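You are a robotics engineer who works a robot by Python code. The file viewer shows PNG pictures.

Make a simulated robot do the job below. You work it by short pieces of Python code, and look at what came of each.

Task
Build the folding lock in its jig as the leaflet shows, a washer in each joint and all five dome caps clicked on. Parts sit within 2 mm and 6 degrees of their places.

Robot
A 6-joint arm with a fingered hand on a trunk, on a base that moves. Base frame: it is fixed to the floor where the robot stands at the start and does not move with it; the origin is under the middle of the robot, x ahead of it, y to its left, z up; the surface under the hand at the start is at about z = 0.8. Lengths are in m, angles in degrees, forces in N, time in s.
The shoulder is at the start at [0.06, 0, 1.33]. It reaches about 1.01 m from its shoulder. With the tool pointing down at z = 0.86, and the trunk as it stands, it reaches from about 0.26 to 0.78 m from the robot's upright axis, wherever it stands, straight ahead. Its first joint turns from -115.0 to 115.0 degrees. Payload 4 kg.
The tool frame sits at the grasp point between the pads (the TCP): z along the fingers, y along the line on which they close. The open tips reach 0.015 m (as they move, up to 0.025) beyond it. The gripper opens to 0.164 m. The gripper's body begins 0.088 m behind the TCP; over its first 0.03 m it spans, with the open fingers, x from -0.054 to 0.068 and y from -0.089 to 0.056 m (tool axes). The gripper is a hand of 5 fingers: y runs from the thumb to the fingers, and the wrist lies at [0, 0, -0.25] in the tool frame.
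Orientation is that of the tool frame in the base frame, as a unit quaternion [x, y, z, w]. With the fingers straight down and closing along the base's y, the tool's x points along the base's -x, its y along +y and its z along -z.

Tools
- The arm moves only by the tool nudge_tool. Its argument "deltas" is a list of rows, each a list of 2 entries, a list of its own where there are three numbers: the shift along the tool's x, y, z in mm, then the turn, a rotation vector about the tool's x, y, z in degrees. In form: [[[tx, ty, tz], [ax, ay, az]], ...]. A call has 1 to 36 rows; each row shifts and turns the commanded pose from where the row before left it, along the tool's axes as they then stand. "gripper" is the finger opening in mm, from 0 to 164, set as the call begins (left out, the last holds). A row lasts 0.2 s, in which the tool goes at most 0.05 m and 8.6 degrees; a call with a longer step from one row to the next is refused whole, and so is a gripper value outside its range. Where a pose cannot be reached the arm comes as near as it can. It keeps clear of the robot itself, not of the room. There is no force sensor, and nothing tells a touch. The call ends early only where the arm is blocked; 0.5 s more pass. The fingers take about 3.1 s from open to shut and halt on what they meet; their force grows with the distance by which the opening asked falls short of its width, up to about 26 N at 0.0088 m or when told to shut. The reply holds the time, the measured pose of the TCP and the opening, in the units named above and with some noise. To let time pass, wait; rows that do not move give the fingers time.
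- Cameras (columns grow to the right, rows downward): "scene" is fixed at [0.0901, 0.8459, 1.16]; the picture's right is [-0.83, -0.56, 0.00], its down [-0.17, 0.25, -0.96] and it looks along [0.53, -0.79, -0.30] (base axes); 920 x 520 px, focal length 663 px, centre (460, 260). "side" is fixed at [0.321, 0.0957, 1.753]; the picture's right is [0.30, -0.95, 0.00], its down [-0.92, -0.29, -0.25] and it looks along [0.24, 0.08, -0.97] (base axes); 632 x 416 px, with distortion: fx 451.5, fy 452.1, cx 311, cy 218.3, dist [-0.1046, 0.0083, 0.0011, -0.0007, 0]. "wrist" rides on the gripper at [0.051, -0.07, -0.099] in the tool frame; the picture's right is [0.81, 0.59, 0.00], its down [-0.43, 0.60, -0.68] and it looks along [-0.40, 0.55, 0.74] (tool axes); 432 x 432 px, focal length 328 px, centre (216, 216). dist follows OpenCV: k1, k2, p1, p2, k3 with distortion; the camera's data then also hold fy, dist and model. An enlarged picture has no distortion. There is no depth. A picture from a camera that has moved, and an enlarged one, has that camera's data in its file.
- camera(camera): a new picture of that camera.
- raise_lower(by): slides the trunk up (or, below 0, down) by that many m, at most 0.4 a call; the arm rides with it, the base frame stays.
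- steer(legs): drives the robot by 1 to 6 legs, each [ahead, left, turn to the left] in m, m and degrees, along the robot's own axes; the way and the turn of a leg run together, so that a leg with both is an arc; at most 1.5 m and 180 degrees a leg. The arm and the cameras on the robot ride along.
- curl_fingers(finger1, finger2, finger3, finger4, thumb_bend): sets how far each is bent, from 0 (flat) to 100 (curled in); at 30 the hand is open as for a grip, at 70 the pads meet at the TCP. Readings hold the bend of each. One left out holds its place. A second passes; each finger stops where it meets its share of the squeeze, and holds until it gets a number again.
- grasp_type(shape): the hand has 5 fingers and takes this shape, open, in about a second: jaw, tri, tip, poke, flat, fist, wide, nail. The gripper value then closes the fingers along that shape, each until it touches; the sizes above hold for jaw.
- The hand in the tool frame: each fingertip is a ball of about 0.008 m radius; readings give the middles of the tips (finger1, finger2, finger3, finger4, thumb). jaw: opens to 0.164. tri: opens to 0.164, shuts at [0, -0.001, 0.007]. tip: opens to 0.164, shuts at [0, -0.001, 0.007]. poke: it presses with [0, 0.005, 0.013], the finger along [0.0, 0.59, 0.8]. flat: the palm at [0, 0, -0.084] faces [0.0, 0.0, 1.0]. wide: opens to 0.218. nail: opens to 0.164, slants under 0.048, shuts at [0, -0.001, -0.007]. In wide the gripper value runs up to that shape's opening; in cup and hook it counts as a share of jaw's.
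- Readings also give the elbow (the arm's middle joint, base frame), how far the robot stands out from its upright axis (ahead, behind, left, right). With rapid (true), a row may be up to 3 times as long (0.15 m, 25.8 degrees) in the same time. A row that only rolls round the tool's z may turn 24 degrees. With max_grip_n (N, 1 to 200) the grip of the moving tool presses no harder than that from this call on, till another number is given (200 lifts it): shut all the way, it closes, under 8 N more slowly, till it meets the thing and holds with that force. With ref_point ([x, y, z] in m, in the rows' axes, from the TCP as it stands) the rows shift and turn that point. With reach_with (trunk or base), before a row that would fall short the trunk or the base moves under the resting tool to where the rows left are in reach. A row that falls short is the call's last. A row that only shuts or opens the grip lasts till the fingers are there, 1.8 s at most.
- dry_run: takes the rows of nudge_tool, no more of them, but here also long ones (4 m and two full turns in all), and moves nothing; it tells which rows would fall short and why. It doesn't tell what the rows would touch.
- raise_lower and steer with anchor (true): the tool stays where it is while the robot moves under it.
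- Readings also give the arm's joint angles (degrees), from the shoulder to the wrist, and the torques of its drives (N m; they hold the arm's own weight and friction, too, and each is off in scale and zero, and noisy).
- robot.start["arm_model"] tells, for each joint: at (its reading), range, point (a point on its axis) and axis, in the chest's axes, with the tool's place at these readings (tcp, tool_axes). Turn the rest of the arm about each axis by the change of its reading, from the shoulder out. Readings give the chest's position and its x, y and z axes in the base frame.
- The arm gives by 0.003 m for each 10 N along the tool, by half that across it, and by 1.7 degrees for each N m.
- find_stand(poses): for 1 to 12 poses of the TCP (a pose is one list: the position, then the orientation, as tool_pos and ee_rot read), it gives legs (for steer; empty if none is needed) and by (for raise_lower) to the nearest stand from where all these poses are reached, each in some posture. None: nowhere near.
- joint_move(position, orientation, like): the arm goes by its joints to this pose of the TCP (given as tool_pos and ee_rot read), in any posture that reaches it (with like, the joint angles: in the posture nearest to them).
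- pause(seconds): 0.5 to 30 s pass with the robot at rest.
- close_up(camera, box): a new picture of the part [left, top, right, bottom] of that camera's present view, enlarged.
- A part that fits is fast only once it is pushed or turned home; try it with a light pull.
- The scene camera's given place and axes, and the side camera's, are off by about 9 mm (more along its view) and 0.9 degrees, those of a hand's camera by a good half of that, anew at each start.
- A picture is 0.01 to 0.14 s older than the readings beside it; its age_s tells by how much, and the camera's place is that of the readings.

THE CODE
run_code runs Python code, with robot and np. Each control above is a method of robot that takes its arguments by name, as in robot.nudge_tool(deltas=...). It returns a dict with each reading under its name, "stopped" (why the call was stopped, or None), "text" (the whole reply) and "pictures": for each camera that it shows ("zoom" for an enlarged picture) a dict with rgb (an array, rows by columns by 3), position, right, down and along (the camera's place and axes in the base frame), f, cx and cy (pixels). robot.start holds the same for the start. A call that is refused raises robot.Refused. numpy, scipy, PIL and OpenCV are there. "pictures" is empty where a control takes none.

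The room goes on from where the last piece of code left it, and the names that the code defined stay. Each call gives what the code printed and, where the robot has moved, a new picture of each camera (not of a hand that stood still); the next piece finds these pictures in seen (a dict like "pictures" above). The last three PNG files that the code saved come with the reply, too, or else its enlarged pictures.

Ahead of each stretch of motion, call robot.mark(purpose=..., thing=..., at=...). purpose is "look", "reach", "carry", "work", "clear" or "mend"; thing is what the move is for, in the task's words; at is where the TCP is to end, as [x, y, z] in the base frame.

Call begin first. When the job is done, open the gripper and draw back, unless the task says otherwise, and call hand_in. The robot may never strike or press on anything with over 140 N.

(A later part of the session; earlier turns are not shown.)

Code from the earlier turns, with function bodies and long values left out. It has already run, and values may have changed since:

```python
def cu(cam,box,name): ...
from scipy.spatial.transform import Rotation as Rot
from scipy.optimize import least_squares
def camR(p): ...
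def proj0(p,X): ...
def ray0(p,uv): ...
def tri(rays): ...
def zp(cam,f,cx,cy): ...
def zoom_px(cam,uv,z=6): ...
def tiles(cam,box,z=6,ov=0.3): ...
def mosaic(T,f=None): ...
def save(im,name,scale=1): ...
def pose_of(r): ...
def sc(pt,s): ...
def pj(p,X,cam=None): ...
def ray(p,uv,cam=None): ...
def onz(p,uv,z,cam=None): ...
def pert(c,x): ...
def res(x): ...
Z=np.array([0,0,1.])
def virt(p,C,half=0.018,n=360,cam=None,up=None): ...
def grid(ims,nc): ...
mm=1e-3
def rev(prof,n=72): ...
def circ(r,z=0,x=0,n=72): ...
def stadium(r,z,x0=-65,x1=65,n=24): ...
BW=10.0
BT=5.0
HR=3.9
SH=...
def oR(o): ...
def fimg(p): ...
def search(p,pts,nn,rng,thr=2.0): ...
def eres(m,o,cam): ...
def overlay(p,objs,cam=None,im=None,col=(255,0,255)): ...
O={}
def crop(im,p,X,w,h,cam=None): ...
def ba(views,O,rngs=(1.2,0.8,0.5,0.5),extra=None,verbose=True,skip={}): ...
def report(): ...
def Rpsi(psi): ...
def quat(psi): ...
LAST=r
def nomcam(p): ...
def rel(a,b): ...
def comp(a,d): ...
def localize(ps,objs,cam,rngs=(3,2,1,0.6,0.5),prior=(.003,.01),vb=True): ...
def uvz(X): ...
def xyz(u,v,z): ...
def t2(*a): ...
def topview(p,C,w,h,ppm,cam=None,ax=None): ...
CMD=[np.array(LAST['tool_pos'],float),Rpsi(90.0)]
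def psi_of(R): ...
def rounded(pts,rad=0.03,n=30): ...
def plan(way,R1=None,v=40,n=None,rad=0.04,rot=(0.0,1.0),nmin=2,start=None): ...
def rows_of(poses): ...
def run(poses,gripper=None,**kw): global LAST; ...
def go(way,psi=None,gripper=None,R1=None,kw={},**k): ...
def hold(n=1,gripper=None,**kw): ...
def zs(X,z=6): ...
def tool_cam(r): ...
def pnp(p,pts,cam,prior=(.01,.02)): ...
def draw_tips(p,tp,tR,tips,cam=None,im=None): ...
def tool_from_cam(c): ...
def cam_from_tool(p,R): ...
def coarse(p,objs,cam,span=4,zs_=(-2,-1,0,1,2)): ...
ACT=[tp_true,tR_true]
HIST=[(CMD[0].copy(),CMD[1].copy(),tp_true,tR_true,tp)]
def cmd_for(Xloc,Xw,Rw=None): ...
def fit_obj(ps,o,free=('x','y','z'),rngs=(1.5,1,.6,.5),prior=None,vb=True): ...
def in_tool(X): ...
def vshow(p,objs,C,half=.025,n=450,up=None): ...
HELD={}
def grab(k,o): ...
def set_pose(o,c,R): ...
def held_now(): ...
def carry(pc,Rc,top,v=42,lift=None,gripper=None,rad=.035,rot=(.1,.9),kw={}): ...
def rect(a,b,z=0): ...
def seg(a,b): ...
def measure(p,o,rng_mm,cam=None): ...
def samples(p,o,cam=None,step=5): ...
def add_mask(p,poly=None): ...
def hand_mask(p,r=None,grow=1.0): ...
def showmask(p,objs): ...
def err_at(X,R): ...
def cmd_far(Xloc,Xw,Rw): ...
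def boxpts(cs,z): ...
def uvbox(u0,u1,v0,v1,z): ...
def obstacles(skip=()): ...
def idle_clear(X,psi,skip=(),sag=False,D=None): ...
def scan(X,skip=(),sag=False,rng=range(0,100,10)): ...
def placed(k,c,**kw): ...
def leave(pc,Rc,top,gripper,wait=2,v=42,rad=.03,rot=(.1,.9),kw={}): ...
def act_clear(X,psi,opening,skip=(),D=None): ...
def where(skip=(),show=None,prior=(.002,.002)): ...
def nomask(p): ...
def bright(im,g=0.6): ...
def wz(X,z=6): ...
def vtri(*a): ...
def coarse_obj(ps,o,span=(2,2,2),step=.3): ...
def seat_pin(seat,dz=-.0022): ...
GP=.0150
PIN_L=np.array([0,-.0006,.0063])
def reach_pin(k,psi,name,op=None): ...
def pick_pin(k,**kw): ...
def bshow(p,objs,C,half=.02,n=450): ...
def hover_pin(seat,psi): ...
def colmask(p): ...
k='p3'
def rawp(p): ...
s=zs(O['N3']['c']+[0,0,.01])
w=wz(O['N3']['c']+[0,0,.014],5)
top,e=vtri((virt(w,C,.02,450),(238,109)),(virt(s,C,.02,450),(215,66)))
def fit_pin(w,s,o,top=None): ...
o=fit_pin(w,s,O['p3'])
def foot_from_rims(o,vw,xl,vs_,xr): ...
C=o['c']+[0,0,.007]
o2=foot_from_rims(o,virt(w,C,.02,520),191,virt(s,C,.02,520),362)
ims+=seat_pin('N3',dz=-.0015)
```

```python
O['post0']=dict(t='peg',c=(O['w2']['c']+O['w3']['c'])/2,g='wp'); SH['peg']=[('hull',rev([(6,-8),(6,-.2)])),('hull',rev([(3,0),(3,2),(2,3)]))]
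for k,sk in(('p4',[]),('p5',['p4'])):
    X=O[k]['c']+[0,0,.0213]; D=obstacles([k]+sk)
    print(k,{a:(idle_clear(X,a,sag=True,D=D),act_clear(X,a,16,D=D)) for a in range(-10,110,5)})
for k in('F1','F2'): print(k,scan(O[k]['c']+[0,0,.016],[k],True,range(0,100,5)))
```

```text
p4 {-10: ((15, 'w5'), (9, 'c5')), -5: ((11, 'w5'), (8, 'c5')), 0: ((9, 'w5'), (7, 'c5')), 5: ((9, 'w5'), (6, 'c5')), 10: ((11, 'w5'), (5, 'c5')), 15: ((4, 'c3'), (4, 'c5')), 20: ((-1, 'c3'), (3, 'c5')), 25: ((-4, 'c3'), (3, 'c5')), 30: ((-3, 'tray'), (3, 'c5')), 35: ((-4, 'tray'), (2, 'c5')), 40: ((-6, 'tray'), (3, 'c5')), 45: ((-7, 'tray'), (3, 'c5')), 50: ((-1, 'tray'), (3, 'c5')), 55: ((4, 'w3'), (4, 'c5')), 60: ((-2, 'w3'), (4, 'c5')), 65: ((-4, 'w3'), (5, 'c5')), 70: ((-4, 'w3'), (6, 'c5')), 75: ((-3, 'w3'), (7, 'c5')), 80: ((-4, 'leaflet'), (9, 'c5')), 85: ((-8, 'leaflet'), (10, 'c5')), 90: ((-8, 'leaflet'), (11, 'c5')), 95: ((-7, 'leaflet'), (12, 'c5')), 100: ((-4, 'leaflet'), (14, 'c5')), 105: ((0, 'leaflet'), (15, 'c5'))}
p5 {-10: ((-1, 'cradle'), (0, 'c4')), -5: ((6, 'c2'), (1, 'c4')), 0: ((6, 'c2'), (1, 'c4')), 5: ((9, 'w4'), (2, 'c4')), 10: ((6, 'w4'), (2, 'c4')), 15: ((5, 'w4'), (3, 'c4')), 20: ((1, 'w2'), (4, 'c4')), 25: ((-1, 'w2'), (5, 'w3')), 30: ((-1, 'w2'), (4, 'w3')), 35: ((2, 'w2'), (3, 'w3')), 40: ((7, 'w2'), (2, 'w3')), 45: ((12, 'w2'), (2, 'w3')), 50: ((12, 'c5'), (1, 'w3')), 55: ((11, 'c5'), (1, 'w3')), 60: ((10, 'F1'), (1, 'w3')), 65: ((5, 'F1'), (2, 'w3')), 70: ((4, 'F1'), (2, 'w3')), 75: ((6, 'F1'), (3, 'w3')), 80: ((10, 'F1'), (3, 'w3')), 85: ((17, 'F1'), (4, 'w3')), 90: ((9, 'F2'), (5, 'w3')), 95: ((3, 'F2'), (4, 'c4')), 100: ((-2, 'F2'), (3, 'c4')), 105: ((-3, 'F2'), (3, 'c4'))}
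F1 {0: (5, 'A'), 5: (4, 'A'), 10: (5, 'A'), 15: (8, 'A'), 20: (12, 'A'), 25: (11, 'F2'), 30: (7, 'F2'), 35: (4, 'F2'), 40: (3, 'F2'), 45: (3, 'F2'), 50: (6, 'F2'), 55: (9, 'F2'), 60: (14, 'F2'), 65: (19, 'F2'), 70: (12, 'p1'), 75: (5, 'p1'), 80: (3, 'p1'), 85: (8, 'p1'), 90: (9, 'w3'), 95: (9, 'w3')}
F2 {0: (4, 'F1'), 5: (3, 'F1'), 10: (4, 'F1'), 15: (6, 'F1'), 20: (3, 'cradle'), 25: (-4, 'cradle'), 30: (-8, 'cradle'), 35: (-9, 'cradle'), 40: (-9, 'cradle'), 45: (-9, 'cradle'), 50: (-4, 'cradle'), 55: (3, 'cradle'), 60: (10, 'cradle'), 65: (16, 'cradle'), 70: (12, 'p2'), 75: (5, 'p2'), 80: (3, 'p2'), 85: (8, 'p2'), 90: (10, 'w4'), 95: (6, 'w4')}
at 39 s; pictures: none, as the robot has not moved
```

```python
def pick_pin(k,**kw):
    pc,Rc=cmd_for(PIN_L,O[k]['c']+[0,0,GP]); d=pc-CMD[0]; print('corr',d*1e3)
    if np.linalg.norm(d)<.0005: pc=CMD[0].copy()
    r=run([(pc,CMD[1].copy())]*4,**kw); print(r['fingertips'])
    O[k]['held']=True; HELD.clear(); HELD.update(k=k,L=np.array([.0002,-.001,.0192]),R=ACT[1].T)
    return [bright(virt(zs(O[k]['c']+[0,0,.012]),O[k]['c']+[0,0,.012],.02,520))]
def hover_pin(seat,psi):
    global w,s,vw,vs_
    pc,Rc=cmd_far(HELD['L'],O[seat]['c']+[0,0,.004],Rpsi(psi))
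    robot.mark(purpose='carry',thing='rivet pin',at=(pc-[0,0,.007]).round(4).tolist())
    r=carry(pc,Rc,0.882); print(r['fingertips'])
    p=where(); s=zs(O[seat]['c']+[0,0,.01]); w=wz(O[seat]['c']+[0,0,.014],5)
    o=fit_pin(w,s,held_now()); print(in_tool(o['c'])*1e3,'to seat',(o['c']-O[seat]['c'])*1e3,np.degrees([o['rx'],o['ry']]))
    grab(HELD['k'],o); C=o['c']+[0,0,.007]; vw,vs_=virt(w,C,.02,520),virt(s,C,.02,520)
    return [bshow(q,ob,C,n=520) for ob in([o,O[seat]],[]) for q in(w,s)]
reach_pin('p4',5,'fourth rivet pin',op=None)
assert np.linalg.norm(in_tool(O['p4']['c']+[0,0,GP])-PIN_L)<.0035
ims=pick_pin('p4',gripper=0,max_grip_n=7); save(ims[0],'b')
if LAST['opening']<.008: ims=hover_pin('F1',55); save(grid(ims,2),'a')
```

```text
t 41.9 rows 14 stopped None | tcp [0.6805 0.3488 0.8286] meas-cmd [-1.3 -1.1  0.2] rot [ 0.02  0.33 -0.33] open 0.0182
localize: n 7 med mm 0.049 shift [-0.2757  0.5944 -0.0216] [-0.1893 -0.0509  0.0807]
tool [0.6784 0.3499 0.8253] act-cmd [-3.43 -0.04 -3.1 ] rot [-0.17  0.28 -0.25] act-read [-2.13  1.06 -3.32]
pin in tool [ 2.4167 -0.5887  5.3697]
corr [-0.1768  2.4119  0.9259]
t 43.2 rows 4 stopped None | tcp [0.68   0.3515 0.8292] meas-cmd [-1.6 -0.8 -0.1] rot [ 0.02  0.33 -0.17] open 0.0011
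[[0.1033, -0.0332, -0.0014], [0.0054, 0.0081, 0.0075], [-0.0062, 0.0085, 0.0066], [-0.107, -0.0359, -0.0055], [0.0004, -0.0082, 0.0068]]
t 46.6 rows 15 stopped None | tcp [0.4848 0.3884 0.8438] meas-cmd [-2.6 -1.2 -0.2] rot [ 0.15  0.42 -0.43] open 0.0014
[[0.096, -0.031, 0.003], [0.0054, 0.0081, 0.0075], [-0.0059, 0.0078, 0.0071], [-0.1001, -0.0316, -0.0002], [0.0004, -0.0082, 0.0068]]
localize: n 17 med mm 0.092 shift [ 0.2061 -0.3143  0.1974] [-0.0948  0.0741  0.3097]
tool [0.4835 0.3914 0.8418] act-cmd [-3.84  1.89 -2.2 ] rot [ 0.06  0.49 -0.12] act-read [-1.29  3.05 -1.96]
[-0.1844 -0.2841 21.2718] to seat [0.2174 0.6251 1.7571] [-0.8592  0.8592]
at 47 s; pictures: scene, wrist, side, b.png, a.png
```

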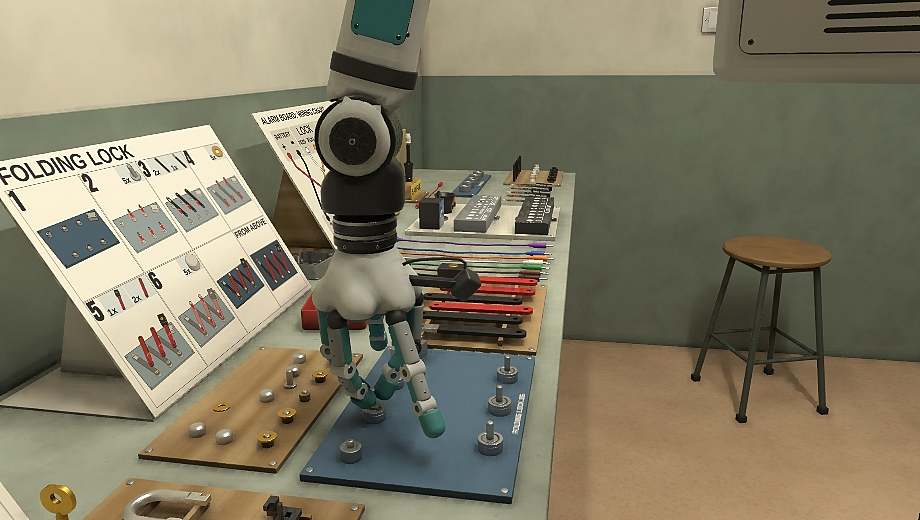

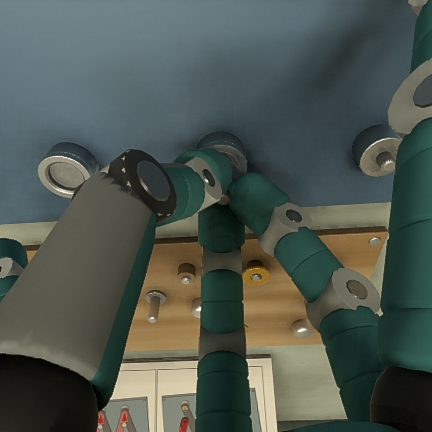

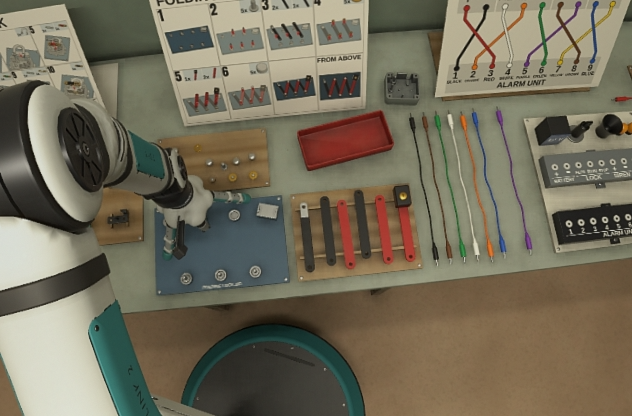

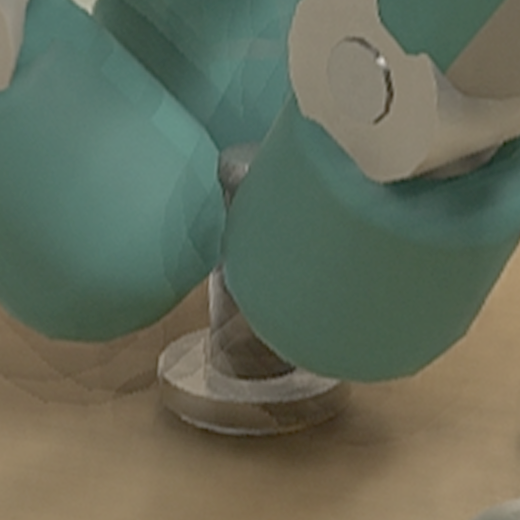

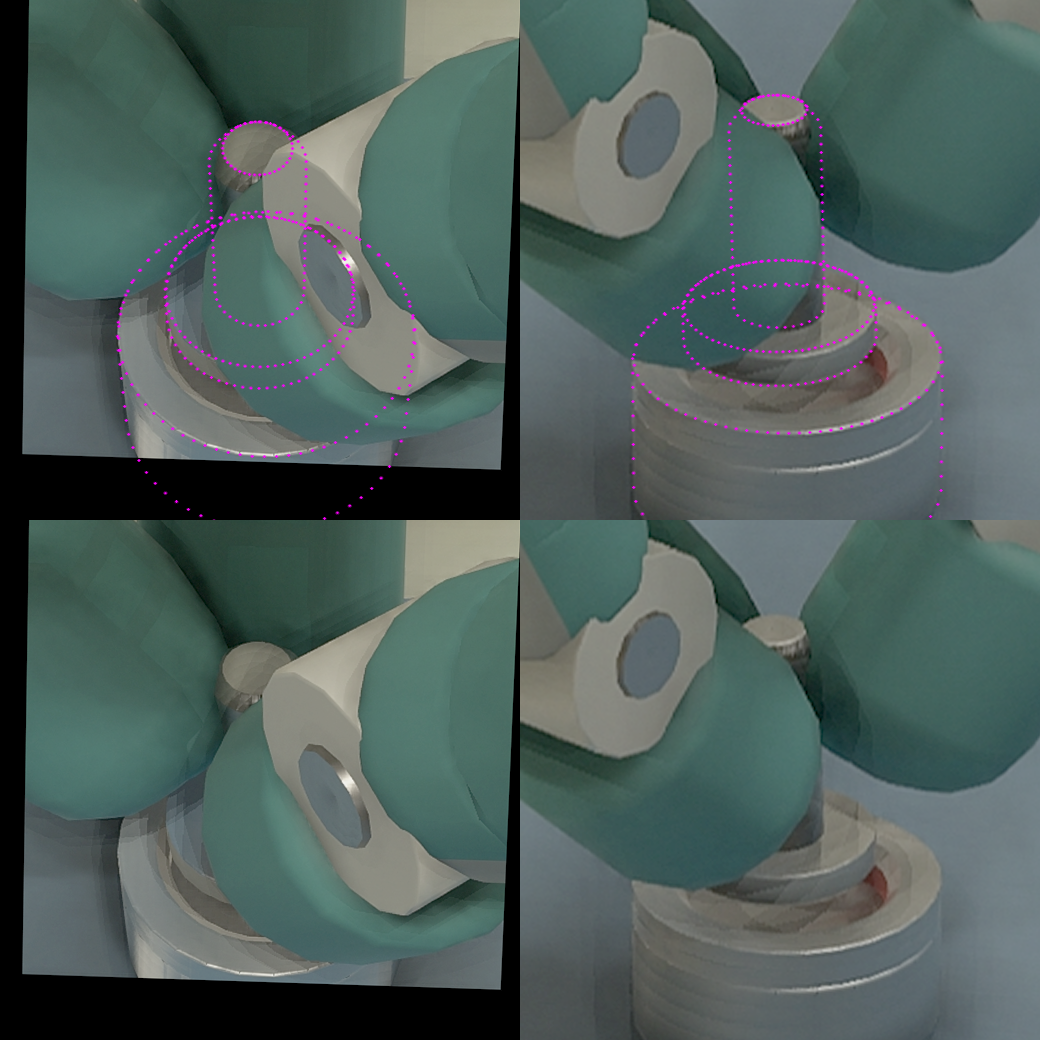

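```python
def err_at(X,R):
    "expected (actual - commanded) at a pose: Gaussian process over place and hand turn"
    def feat(X,R): a=np.radians(psi_of(R)); return np.r_[X[:2]/.25,X[2]/.3,np.cos(a)/1.2,np.sin(a)/1.2]
    F=np.array([feat(h[2],h[3]) for h in HIST]); f=feat(X,R); k=lambda A,B:np.exp(-.5*((A[:,None]-B[None])**2).sum(-1))*4+9
    w=np.linalg.solve(k(F,F)+np.eye(len(F))*.3,k(F,f[None]))[:,0]
    E=np.array([h[2]-h[0] for h in HIST]); RV=np.array([Rot.from_matrix(h[3]@h[1].T).as_rotvec() for h in HIST])
    return E.mean(0)+w@(E-E.mean(0)),Rot.from_rotvec(RV.mean(0)+.6*w@(RV-RV.mean(0))).as_matrix()
save(grid(seat_pin('F1',dz=-.0022),2),'b')
reach_pin('p5',45,'fifth rivet pin',op=17)
assert np.linalg.norm(in_tool(O['p5']['c']+[0,0,GP])-PIN_L)<.0035
ims=pick_pin('p5',gripper=0,max_grip_n=7); save(ims[0],'c')
if LAST['opening']<.008: ims=hover_pin('F2',62); save(grid(ims,2),'a')
```

```text
t 47.6 rows 4 stopped None | tcp [0.4847 0.3884 0.8416] meas-cmd [-2.4 -0.5  1.5] rot [ 0.12  0.31 -0.43] open 0.0014
t 49.1 rows 1 stopped None | tcp [0.4846 0.3882 0.8415] meas-cmd [-2.5 -0.7  1.4] rot [ 0.12  0.31 -0.43] open 0.0181
t 51.1 rows 8 stopped None | tcp [0.6138 0.3839 0.8291] meas-cmd [-1.7  0.   0.6] rot [0.07 0.18 0.07] open 0.0181
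localize: n 13 med mm 0.046 shift [ 0.0614 -0.0324  0.2793] [-0.044   0.1204  0.0469]
tool [0.6112 0.3858 0.8257] act-cmd [-4.29  1.88 -2.85] rot [0.03 0.3  0.12] act-read [-2.56  1.86 -3.41]
pin in tool [-0.3699  0.2307  5.7797]
corr [0.8495 0.3255 0.5195]
t 52.4 rows 4 stopped None | tcp [0.6137 0.3823 0.8304] meas-cmd [-2.7 -1.9  1.3] rot [0.03 0.07 0.07] open 0.0
[[0.1082, -0.0344, -0.0069], [0.005, 0.0073, 0.0076], [-0.0059, 0.0079, 0.0076], [-0.108, -0.0348, -0.0066], [0.0007, -0.0091, 0.0068]]
t 54.3 rows 7 stopped None | tcp [0.5136 0.3237 0.8443] meas-cmd [-2.5  1.   0.3] rot [-0.06  0.42  0.15] open 0.0004
[[0.0994, -0.0322, 0.0011], [0.0058, 0.0078, 0.0073], [-0.0057, 0.0075, 0.0068], [-0.0946, -0.0302, 0.0023], [0.0007, -0.0091, 0.0068]]
localize: n 18 med mm 0.083 shift [-0.1821 -0.2878 -0.3361] [ 0.0398 -0.1337  0.0274]
tool [0.5124 0.3254 0.8422] act-cmd [-3.68  2.68 -1.79] rot [-0.02  0.29  0.18] act-read [-1.17  1.72 -2.13]
[ 0.2416  0.2833 20.2262] to seat [1.1835 1.5929 3.1183] [ 4.2808 -2.5685]
at 54 s; pictures: scene, wrist, side, b.png, c.png, a.png
```

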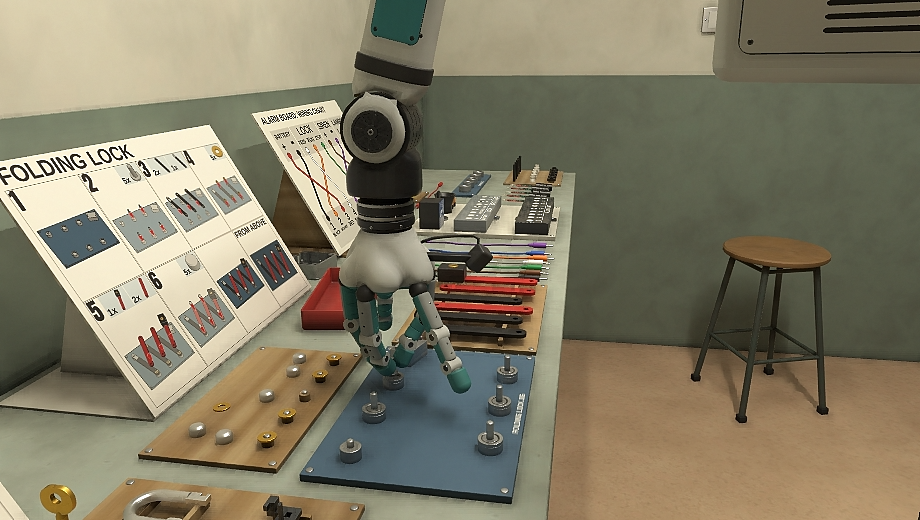

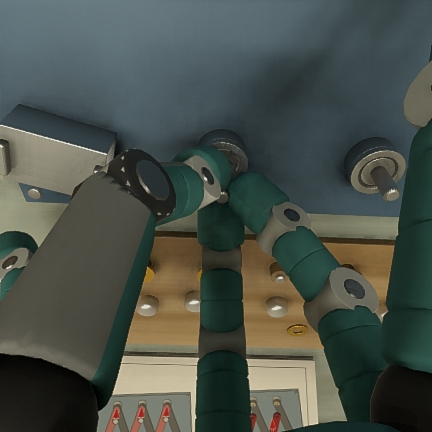

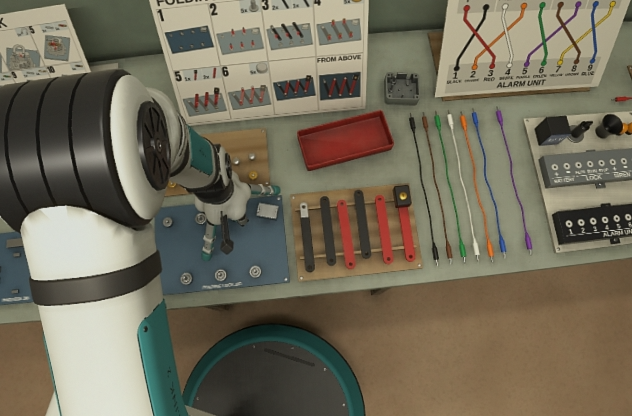

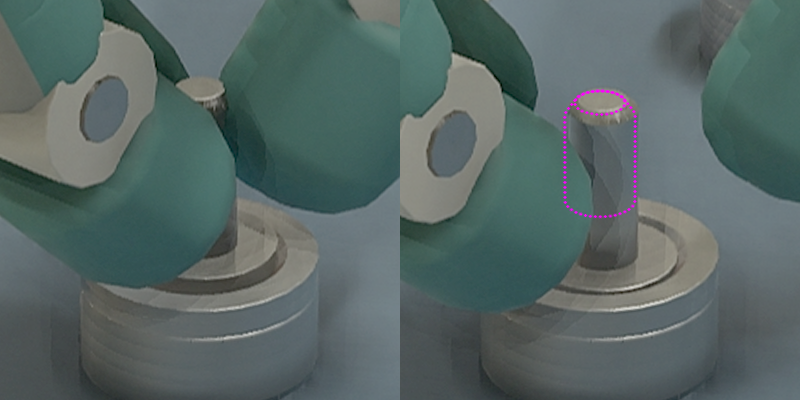

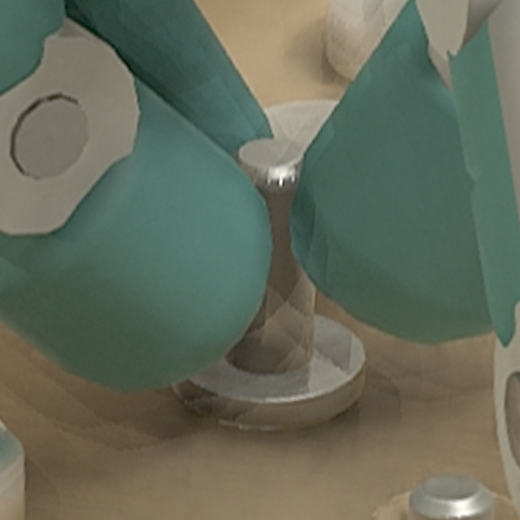

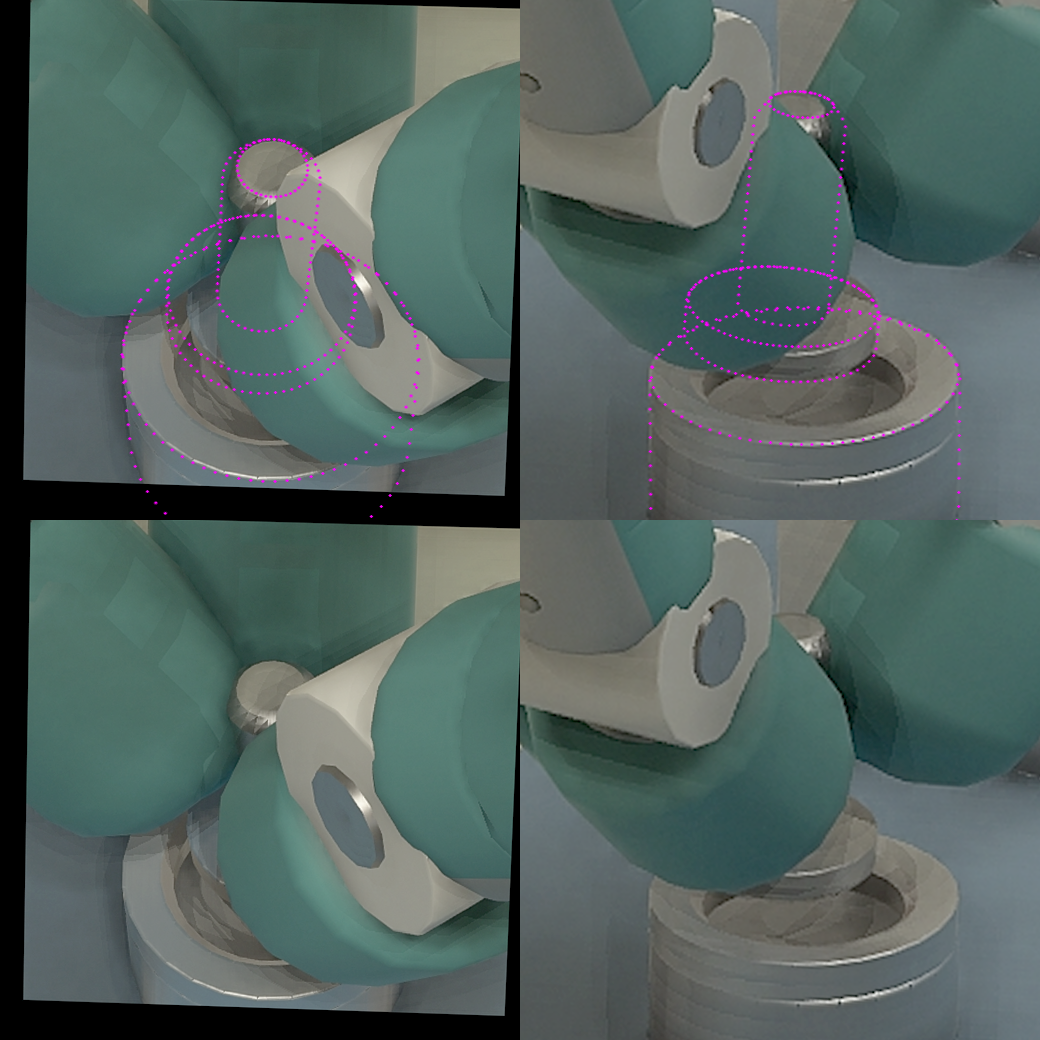

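```python
top,e=vtri((vw,(272,168)),(vs_,(274,108))); o=dict(O['p5'],c=top-.02*Z,rx=0,ry=0); print(e)
o2=foot_from_rims(o,vw,189,vs_,357); print('foot',(o2['c']-O['F2']['c'])*1e3,np.degrees([o2['rx'],o2['ry']]),in_tool(o2['c'])*1e3)
grab('p5',o2)
save(grid(seat_pin('F2',dz=-.0022),2),'b')
for k in('b1','b2','b4','b3','b5'): print(k,uvz(O[k]['c']),np.degrees(O[k]['yaw']))
```

```text
0.12
foot [2.5621 0.1043 2.7055] [-0.701  -5.3003] [-1.6726 -0.3885 20.6401]
t 55.3 rows 4 stopped None | tcp [0.5118 0.3215 0.8402] meas-cmd [-1.7 -1.1  1.2] rot [0.02 0.28 0.02] open 0.0005
t 56.8 rows 1 stopped None | tcp [0.5127 0.3221 0.8398] meas-cmd [-0.8 -0.5  0.8] rot [-0.06  0.42  0.02] open 0.0186
b1 [ 0.5344 -0.0492  0.819 ] 22.864844743009762
b2 [ 0.5435 -0.0951  0.819 ] 22.87372014839909
b4 [ 0.5504 -0.1696  0.819 ] 22.84132833269116
b3 [ 0.5322 -0.1323  0.819 ] 24.13589906529052
b5 [ 0.5344 -0.2136  0.819 ] 22.863836696927706
at 57 s; pictures: scene, wrist, side, b.png
```

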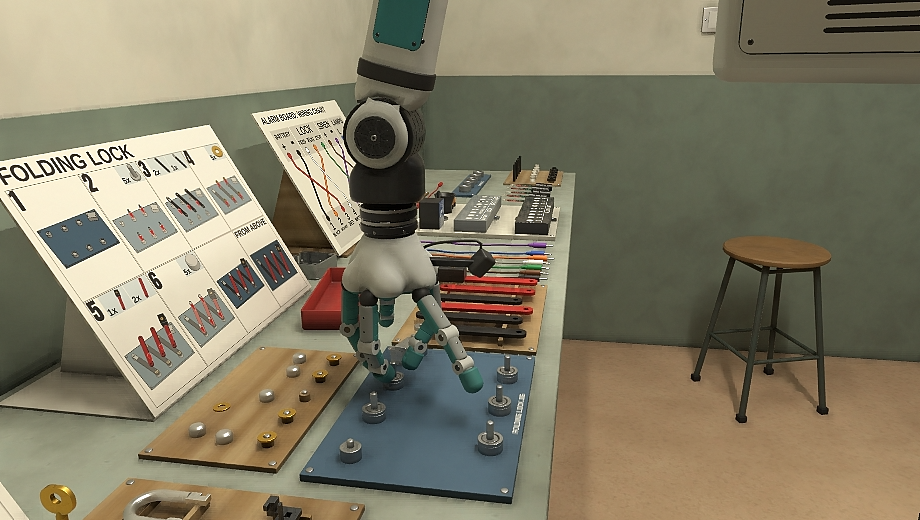

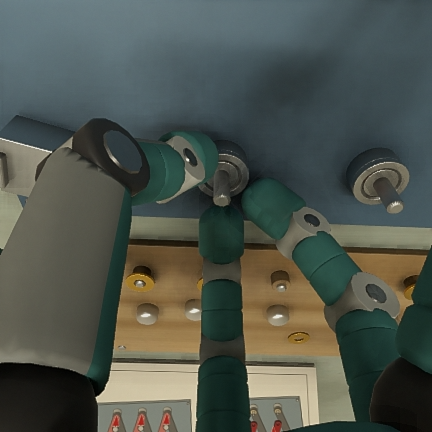

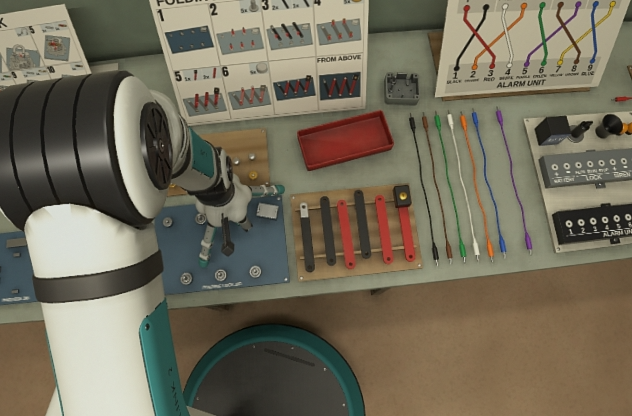

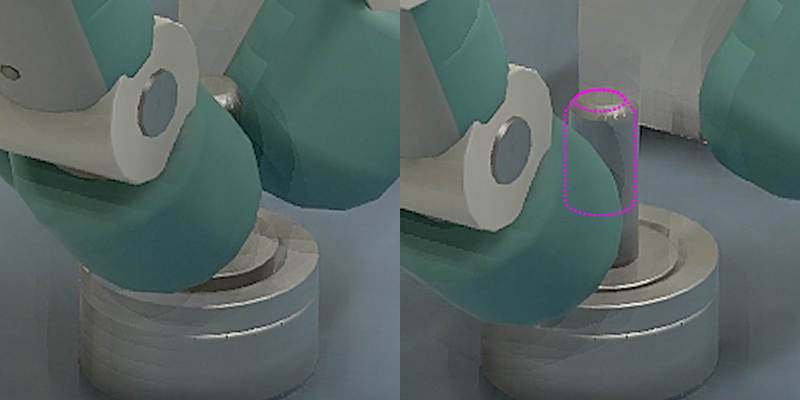

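```python
BAR_L=np.array([0,-.0023,.0063])
def bar_psi(k): return np.degrees(O[k]['yaw'])+90
k='b1'; X=O[k]['c']+[0,0,-.0015]
print(idle_clear(X+[0,0,.0063],bar_psi(k),[k],True),act_clear(X+[0,0,.0063],bar_psi(k),30,[k]))
pc,Rc=cmd_far(BAR_L,X+[0,0,.012],Rpsi(bar_psi(k)))
robot.mark(purpose='reach',thing='black end bar with the steel tongue',at=(pc-[0,0,.012]).round(4).tolist())
r=leave(pc,Rc,0.875,30,wait=0); print(r['fingertips'])
p=where(); print('bar in tool',in_tool(X)*1e3); save(showmask(p,O.values()),'a',.8)
s=zs(X+[0,0,.008],4); save(draw_tips(s,*ACT,r['fingertips'],im=bright(s)),'b')
```

```text
(-2, 'b2') (-3, 'b2')
t 60.1 rows 15 stopped None | tcp [0.5125 0.1606 0.8385] meas-cmd [-1.8 -1.3  1.1] rot [-0.25  0.15 -0.24] open 0.0304
[[0.1132, -0.0368, -0.0107], [0.0127, 0.019, 0.0076], [-0.0134, 0.0187, 0.0058], [-0.1132, -0.0359, -0.0107], [-0.0005, -0.0232, 0.0055]]
localize: n 22 med mm 0.135 shift [0.5827 0.3762 0.6485] [-0.1681  0.0306  0.1368]
tool [0.5096 0.1634 0.8361] act-cmd [-4.7   1.47 -1.21] rot [-0.42  0.18 -0.11] act-read [-2.87  2.82 -2.35]
bar in tool [-1.4216 -1.305  18.6593]
at 60 s; pictures: scene, wrist, side, a.png, b.png
```

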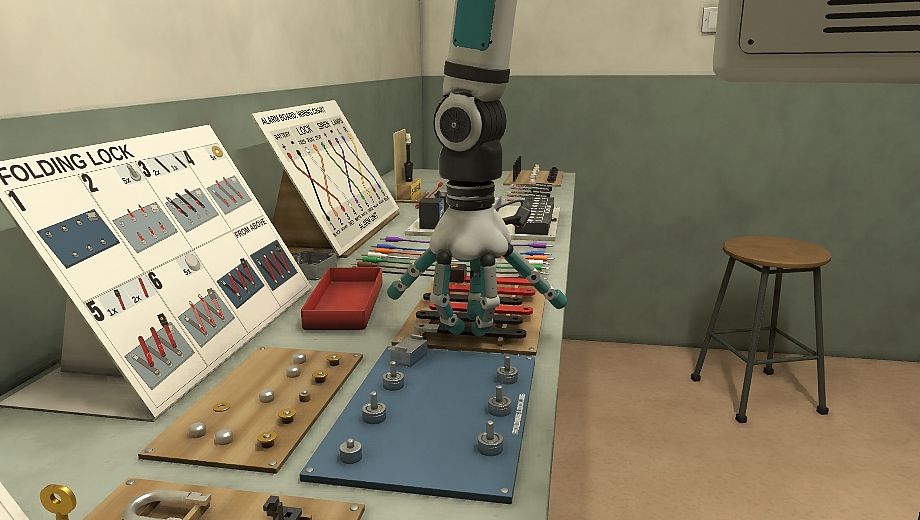

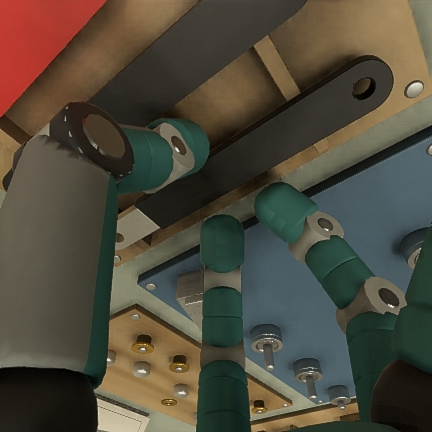

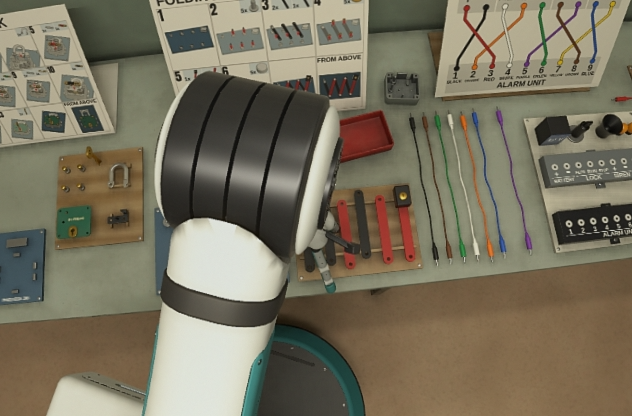

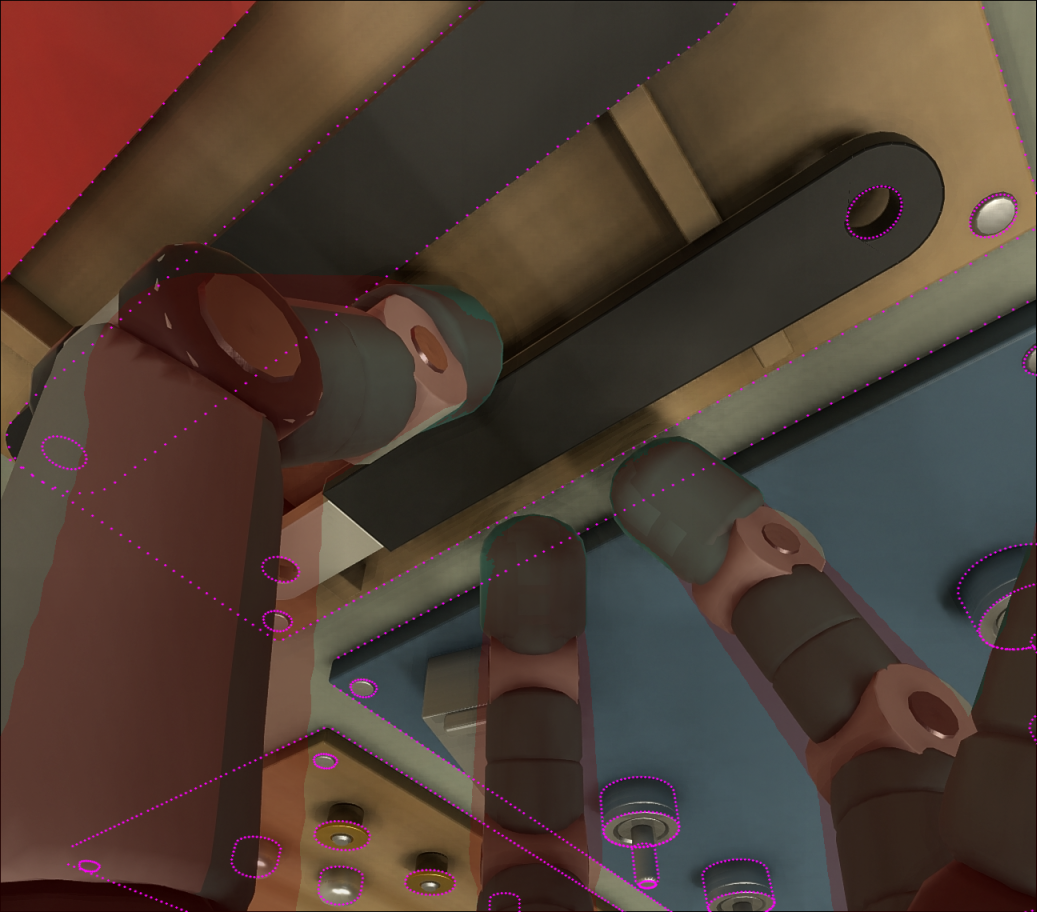

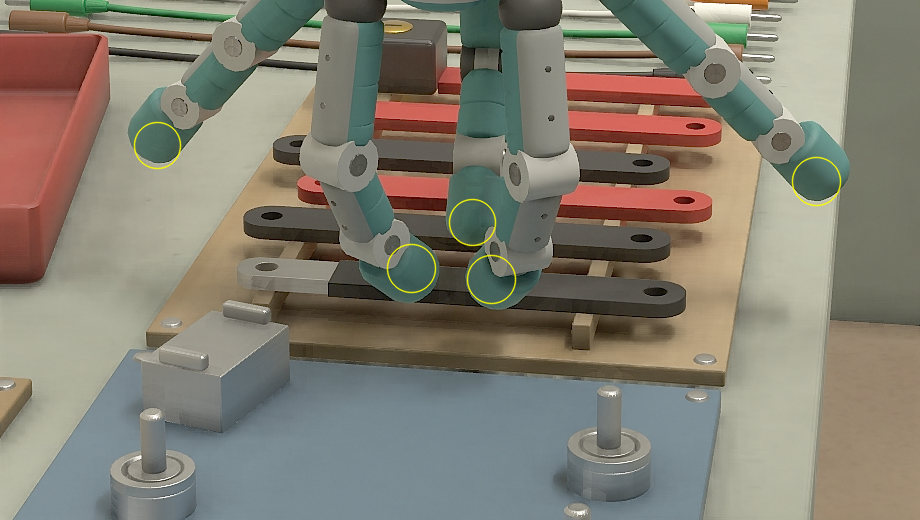

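```python
SH['bar1']=[('loop',circ(HR,0,65)),('loop',circ(HR,0,-65)),('hull',np.vstack([stadium(BW,0,-65,-64),stadium(BW,-BT,-65,-64),np.array([[42,10,0],[42,-10,0],[42,10,-5],[42,-10,-5]])*mm]))]
o=fit_obj([p],O['b1'],free=('x','y','yaw'),rngs=(.8,.5))
X=O['b1']['c']+oR(O['b1'])[:,0]*.003+[0,0,-.0015]
pc,Rc=cmd_for(BAR_L,X,Rpsi(bar_psi('b1')))
r=go([pc+[0,0,.007],pc],R1=Rc,n=4,rad=.003)
p=where(); print('bar in tool',in_tool(X)*1e3)
r=hold(3,gripper=0,max_grip_n=12); print(r['fingertips'])
p=where(skip=['b1']); s=zs(X,4.5)
def fit_bar(ps,o,prior=None,rngs=(2,1.5,1,.6,.4)):
    pr=dict(x=.002,y=.002,z=.002,yaw=.03,rx=.04,ry=.04); pr.update(prior or {})
    o=fit_obj(ps,o,free=('x','y','z','yaw','rx','ry'),rngs=rngs,prior=pr)
    R=oR(o); print(' in tool',np.round(in_tool(o['c'])*1e3,2),'yaw',round(np.degrees(o['yaw']),2),'pitch',round(np.degrees(R[2,0]),2),'roll',round(np.degrees(R[2,1]),2)); return o
o=fit_bar([p,s],O['b1'])
save(overlay(p,[o],im=bright(p))[:800],'a',.8); save(overlay(s,[o],im=bright(s)),'b')
```

```text
fit bar1 ('x', 'y', 'yaw') moved [ 0.12  0.08 -0.07] sd [0.06 0.07 0.08] [(100, 0.067)]
t 61.3 rows 4 stopped None | tcp [0.5162 0.1641 0.8245] meas-cmd [-1.8 -0.3 -0.5] rot [-0.03  0.02 -0.02] open 0.0304
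localize: n 18 med mm 0.098 shift [1.0948 0.333  0.0834] [-0.0987  0.1422  0.1445]
tool [0.514  0.1662 0.8231] act-cmd [-3.99  1.76 -1.85] rot [-0.13  0.16  0.13] act-read [-2.17  2.1  -1.35]
bar in tool [ 0.7886 -2.3054  5.6433]
t 63.0 rows 3 stopped None | tcp [0.5162 0.1642 0.8243] meas-cmd [-1.8 -0.2 -0.7] rot [-0.06  0.13  0.1 ] open 0.0204
[[0.0971, -0.0308, 0.0015], [0.0095, 0.0144, 0.0061], [-0.0087, 0.014, 0.0061], [-0.0989, -0.0316, 0.0002], [0.0005, -0.0167, 0.0059]]
localize: n 17 med mm 0.102 shift [ 0.3615  0.2764 -0.0209] [-0.068   0.0253  0.0491]
tool [0.514  0.1663 0.8229] act-cmd [-3.98  1.83 -2.08] rot [-0.12  0.16  0.15] act-read [-2.15  2.07 -1.38]
fit bar1 ('x', 'y', 'z', 'yaw', 'rx', 'ry') moved [ 0.64 -0.43  0.62 -0.4   1.26 -0.05] sd [0.05 0.06 0.04 0.06 0.29 0.13] [(92, 0.052), (92, 0.096)]
 in tool [ 3.41 -2.99  3.29] yaw 22.46 pitch 0.53 roll 1.14
at 63 s; pictures: scene, wrist, side, a.png, b.png
```

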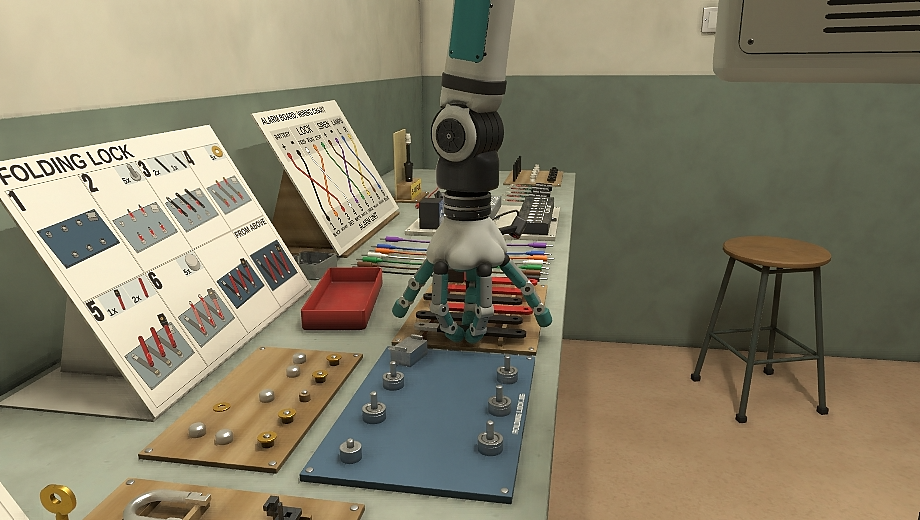

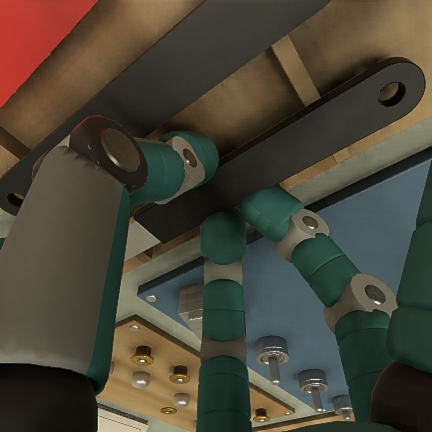

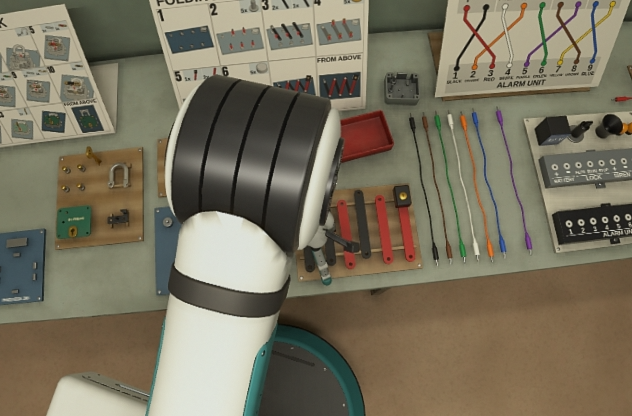

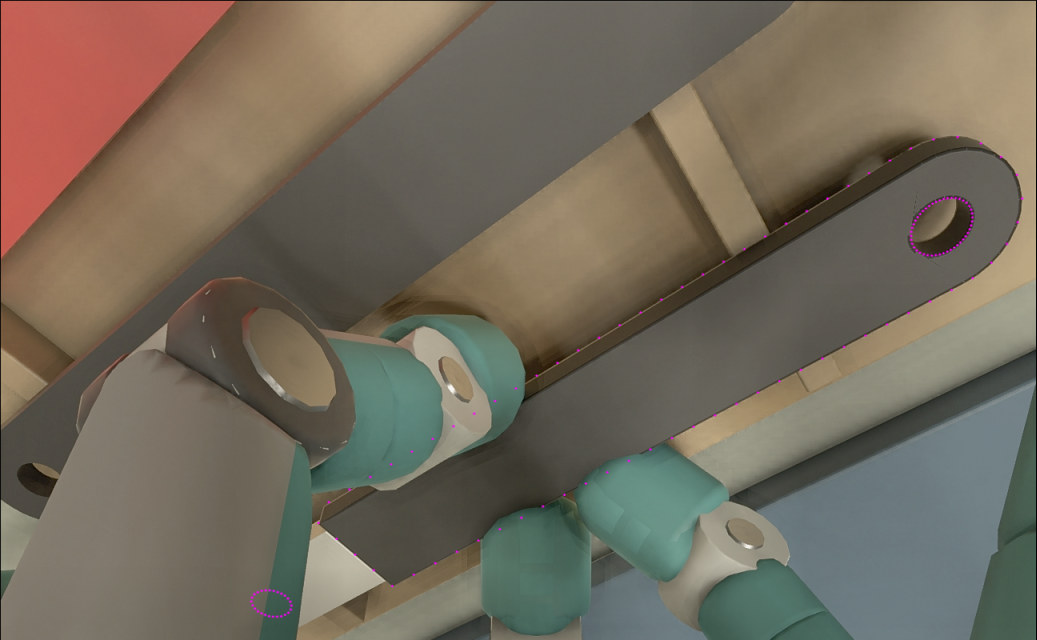

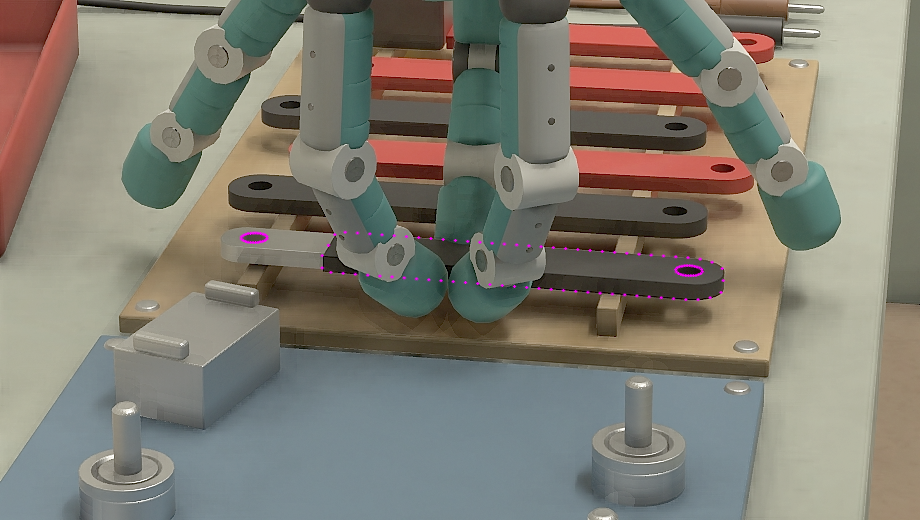

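```python
grab('b1',o)
PINS=dict(N1='p1',N2='p2',N3='p3',F1='p4',F2='p5')
ZR=O['N1']['c'][2]
def meas_pins(seats,extra=()):
    for st in seats:
        k=PINS[st]; s=zs(O[k]['c']+[0,0,.012]); O[k]['c'][2]=ZR-.00278
        o=fit_obj([s]+list(extra),O[k],free=('x','y'),rngs=(.8,.5,.4),vb=False); O[k]['c']=o['c']; d=o['c']-O[st]['c']; print(st,np.round(uvz(d)*1e3,2))
meas_pins(PINS,[p])
def bar_goal(a,b,ztop):
    c=(a+b)/2; c[2]=ztop; yaw=np.arctan2(*(b-a)[1::-1]); return c,Rot.from_rotvec([0,0,yaw]).as_matrix()
def cmd_bar(c,Rb,far=False):
    Rw=Rb@HELD['R'].T
    return (cmd_far if far else cmd_for)(HELD['L'],c,Rw)
def holes(o): return [o['c']+oR(o)[:,0]*s_*.065 for s_ in(-1,1)]
def bar_err(o,a,b):
    for h,t,n in zip(holes(o),(a,b),('near','far')): print('  ',n,'hole - pin (u,v) mm',np.round(uvz(h-t)[:2]*1e3,2),'top above seat ring',round((h[2]-ZR)*1e3,2))
def look_bar(z=4.5):
    global p,s
    p=where(); o=held_now(); s=mosaic([zs(h) for h in holes(o)]+[zs(o['c'])]); o=fit_bar([p,s],o); return o
def show_bar(o,others,name='a'):
    hs=holes(o); save(grid([bshow(q,[o]+others,h-[0,0,.005],half=.022,n=420) for q,h in((p,hs[0]),(s,hs[0]),(s,hs[1]))],3),name)
a,b=O['p1']['c'],O['A']['c']
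c,Rb=bar_goal(a,b,ZR+.0172+.004+.005); pc,Rc=cmd_bar(c,Rb,True)
robot.mark(purpose='carry',thing='black end bar with the steel tongue',at=(pc-[0,0,.021]).round(4).tolist())
r=carry(pc,Rc,0.885,v=38); print(r['fingertips'])
o=look_bar(); bar_err(o,a,b); show_bar(o,[O['p1'],O['A']]); save(overlay(p,[o]+[x for x in O.values() if not x.get('held')],im=bright(p)),'b',.8)
```

```text
N1 [ 0.4   0.07 -2.78]
N2 [ 0.57 -0.07 -2.78]
N3 [ 0.32 -0.81 -2.76]
F1 [-0.29 -0.18 -2.75]
F2 [-0.25 -0.47 -2.75]
t 66.5 rows 15 stopped None | tcp [0.4069 0.4188 0.8513] meas-cmd [-2.  -0.5  1.1] rot [ 0.14  0.16 -0.01] open 0.0205
[[0.0893, -0.0293, 0.0047], [0.009, 0.0126, 0.0058], [-0.0097, 0.0139, 0.0061], [-0.0956, -0.0312, 0.0009], [0.0005, -0.0167, 0.0059]]
localize: n 6 med mm 0.088 shift [ 0.5013 -0.6293 -0.6041] [ 0.2739  0.1017 -0.0097]
tool [0.4036 0.4206 0.8484] act-cmd [-5.25  1.21 -1.81] rot [ 0.41  0.26 -0.02] act-read [-3.26  1.76 -2.94]
fit bar1 ('x', 'y', 'z', 'yaw', 'rx', 'ry') moved [ 0.69 -0.25  0.16  0.34  0.13  0.59] sd [0.05 0.05 0.04 0.06 0.2  0.18] [(70, 0.081), (85, 0.05)]
 in tool [ 3.03 -3.62  3.14] yaw 39.19 pitch -0.04 roll 0.83
   near hole - pin (u,v) mm [-1.24 -0.12] top above seat ring 26.44
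   far hole - pin (u,v) mm [-1.2   0.51] top above seat ring 26.36
at 67 s; pictures: scene, wrist, side, a.png, b.png
```

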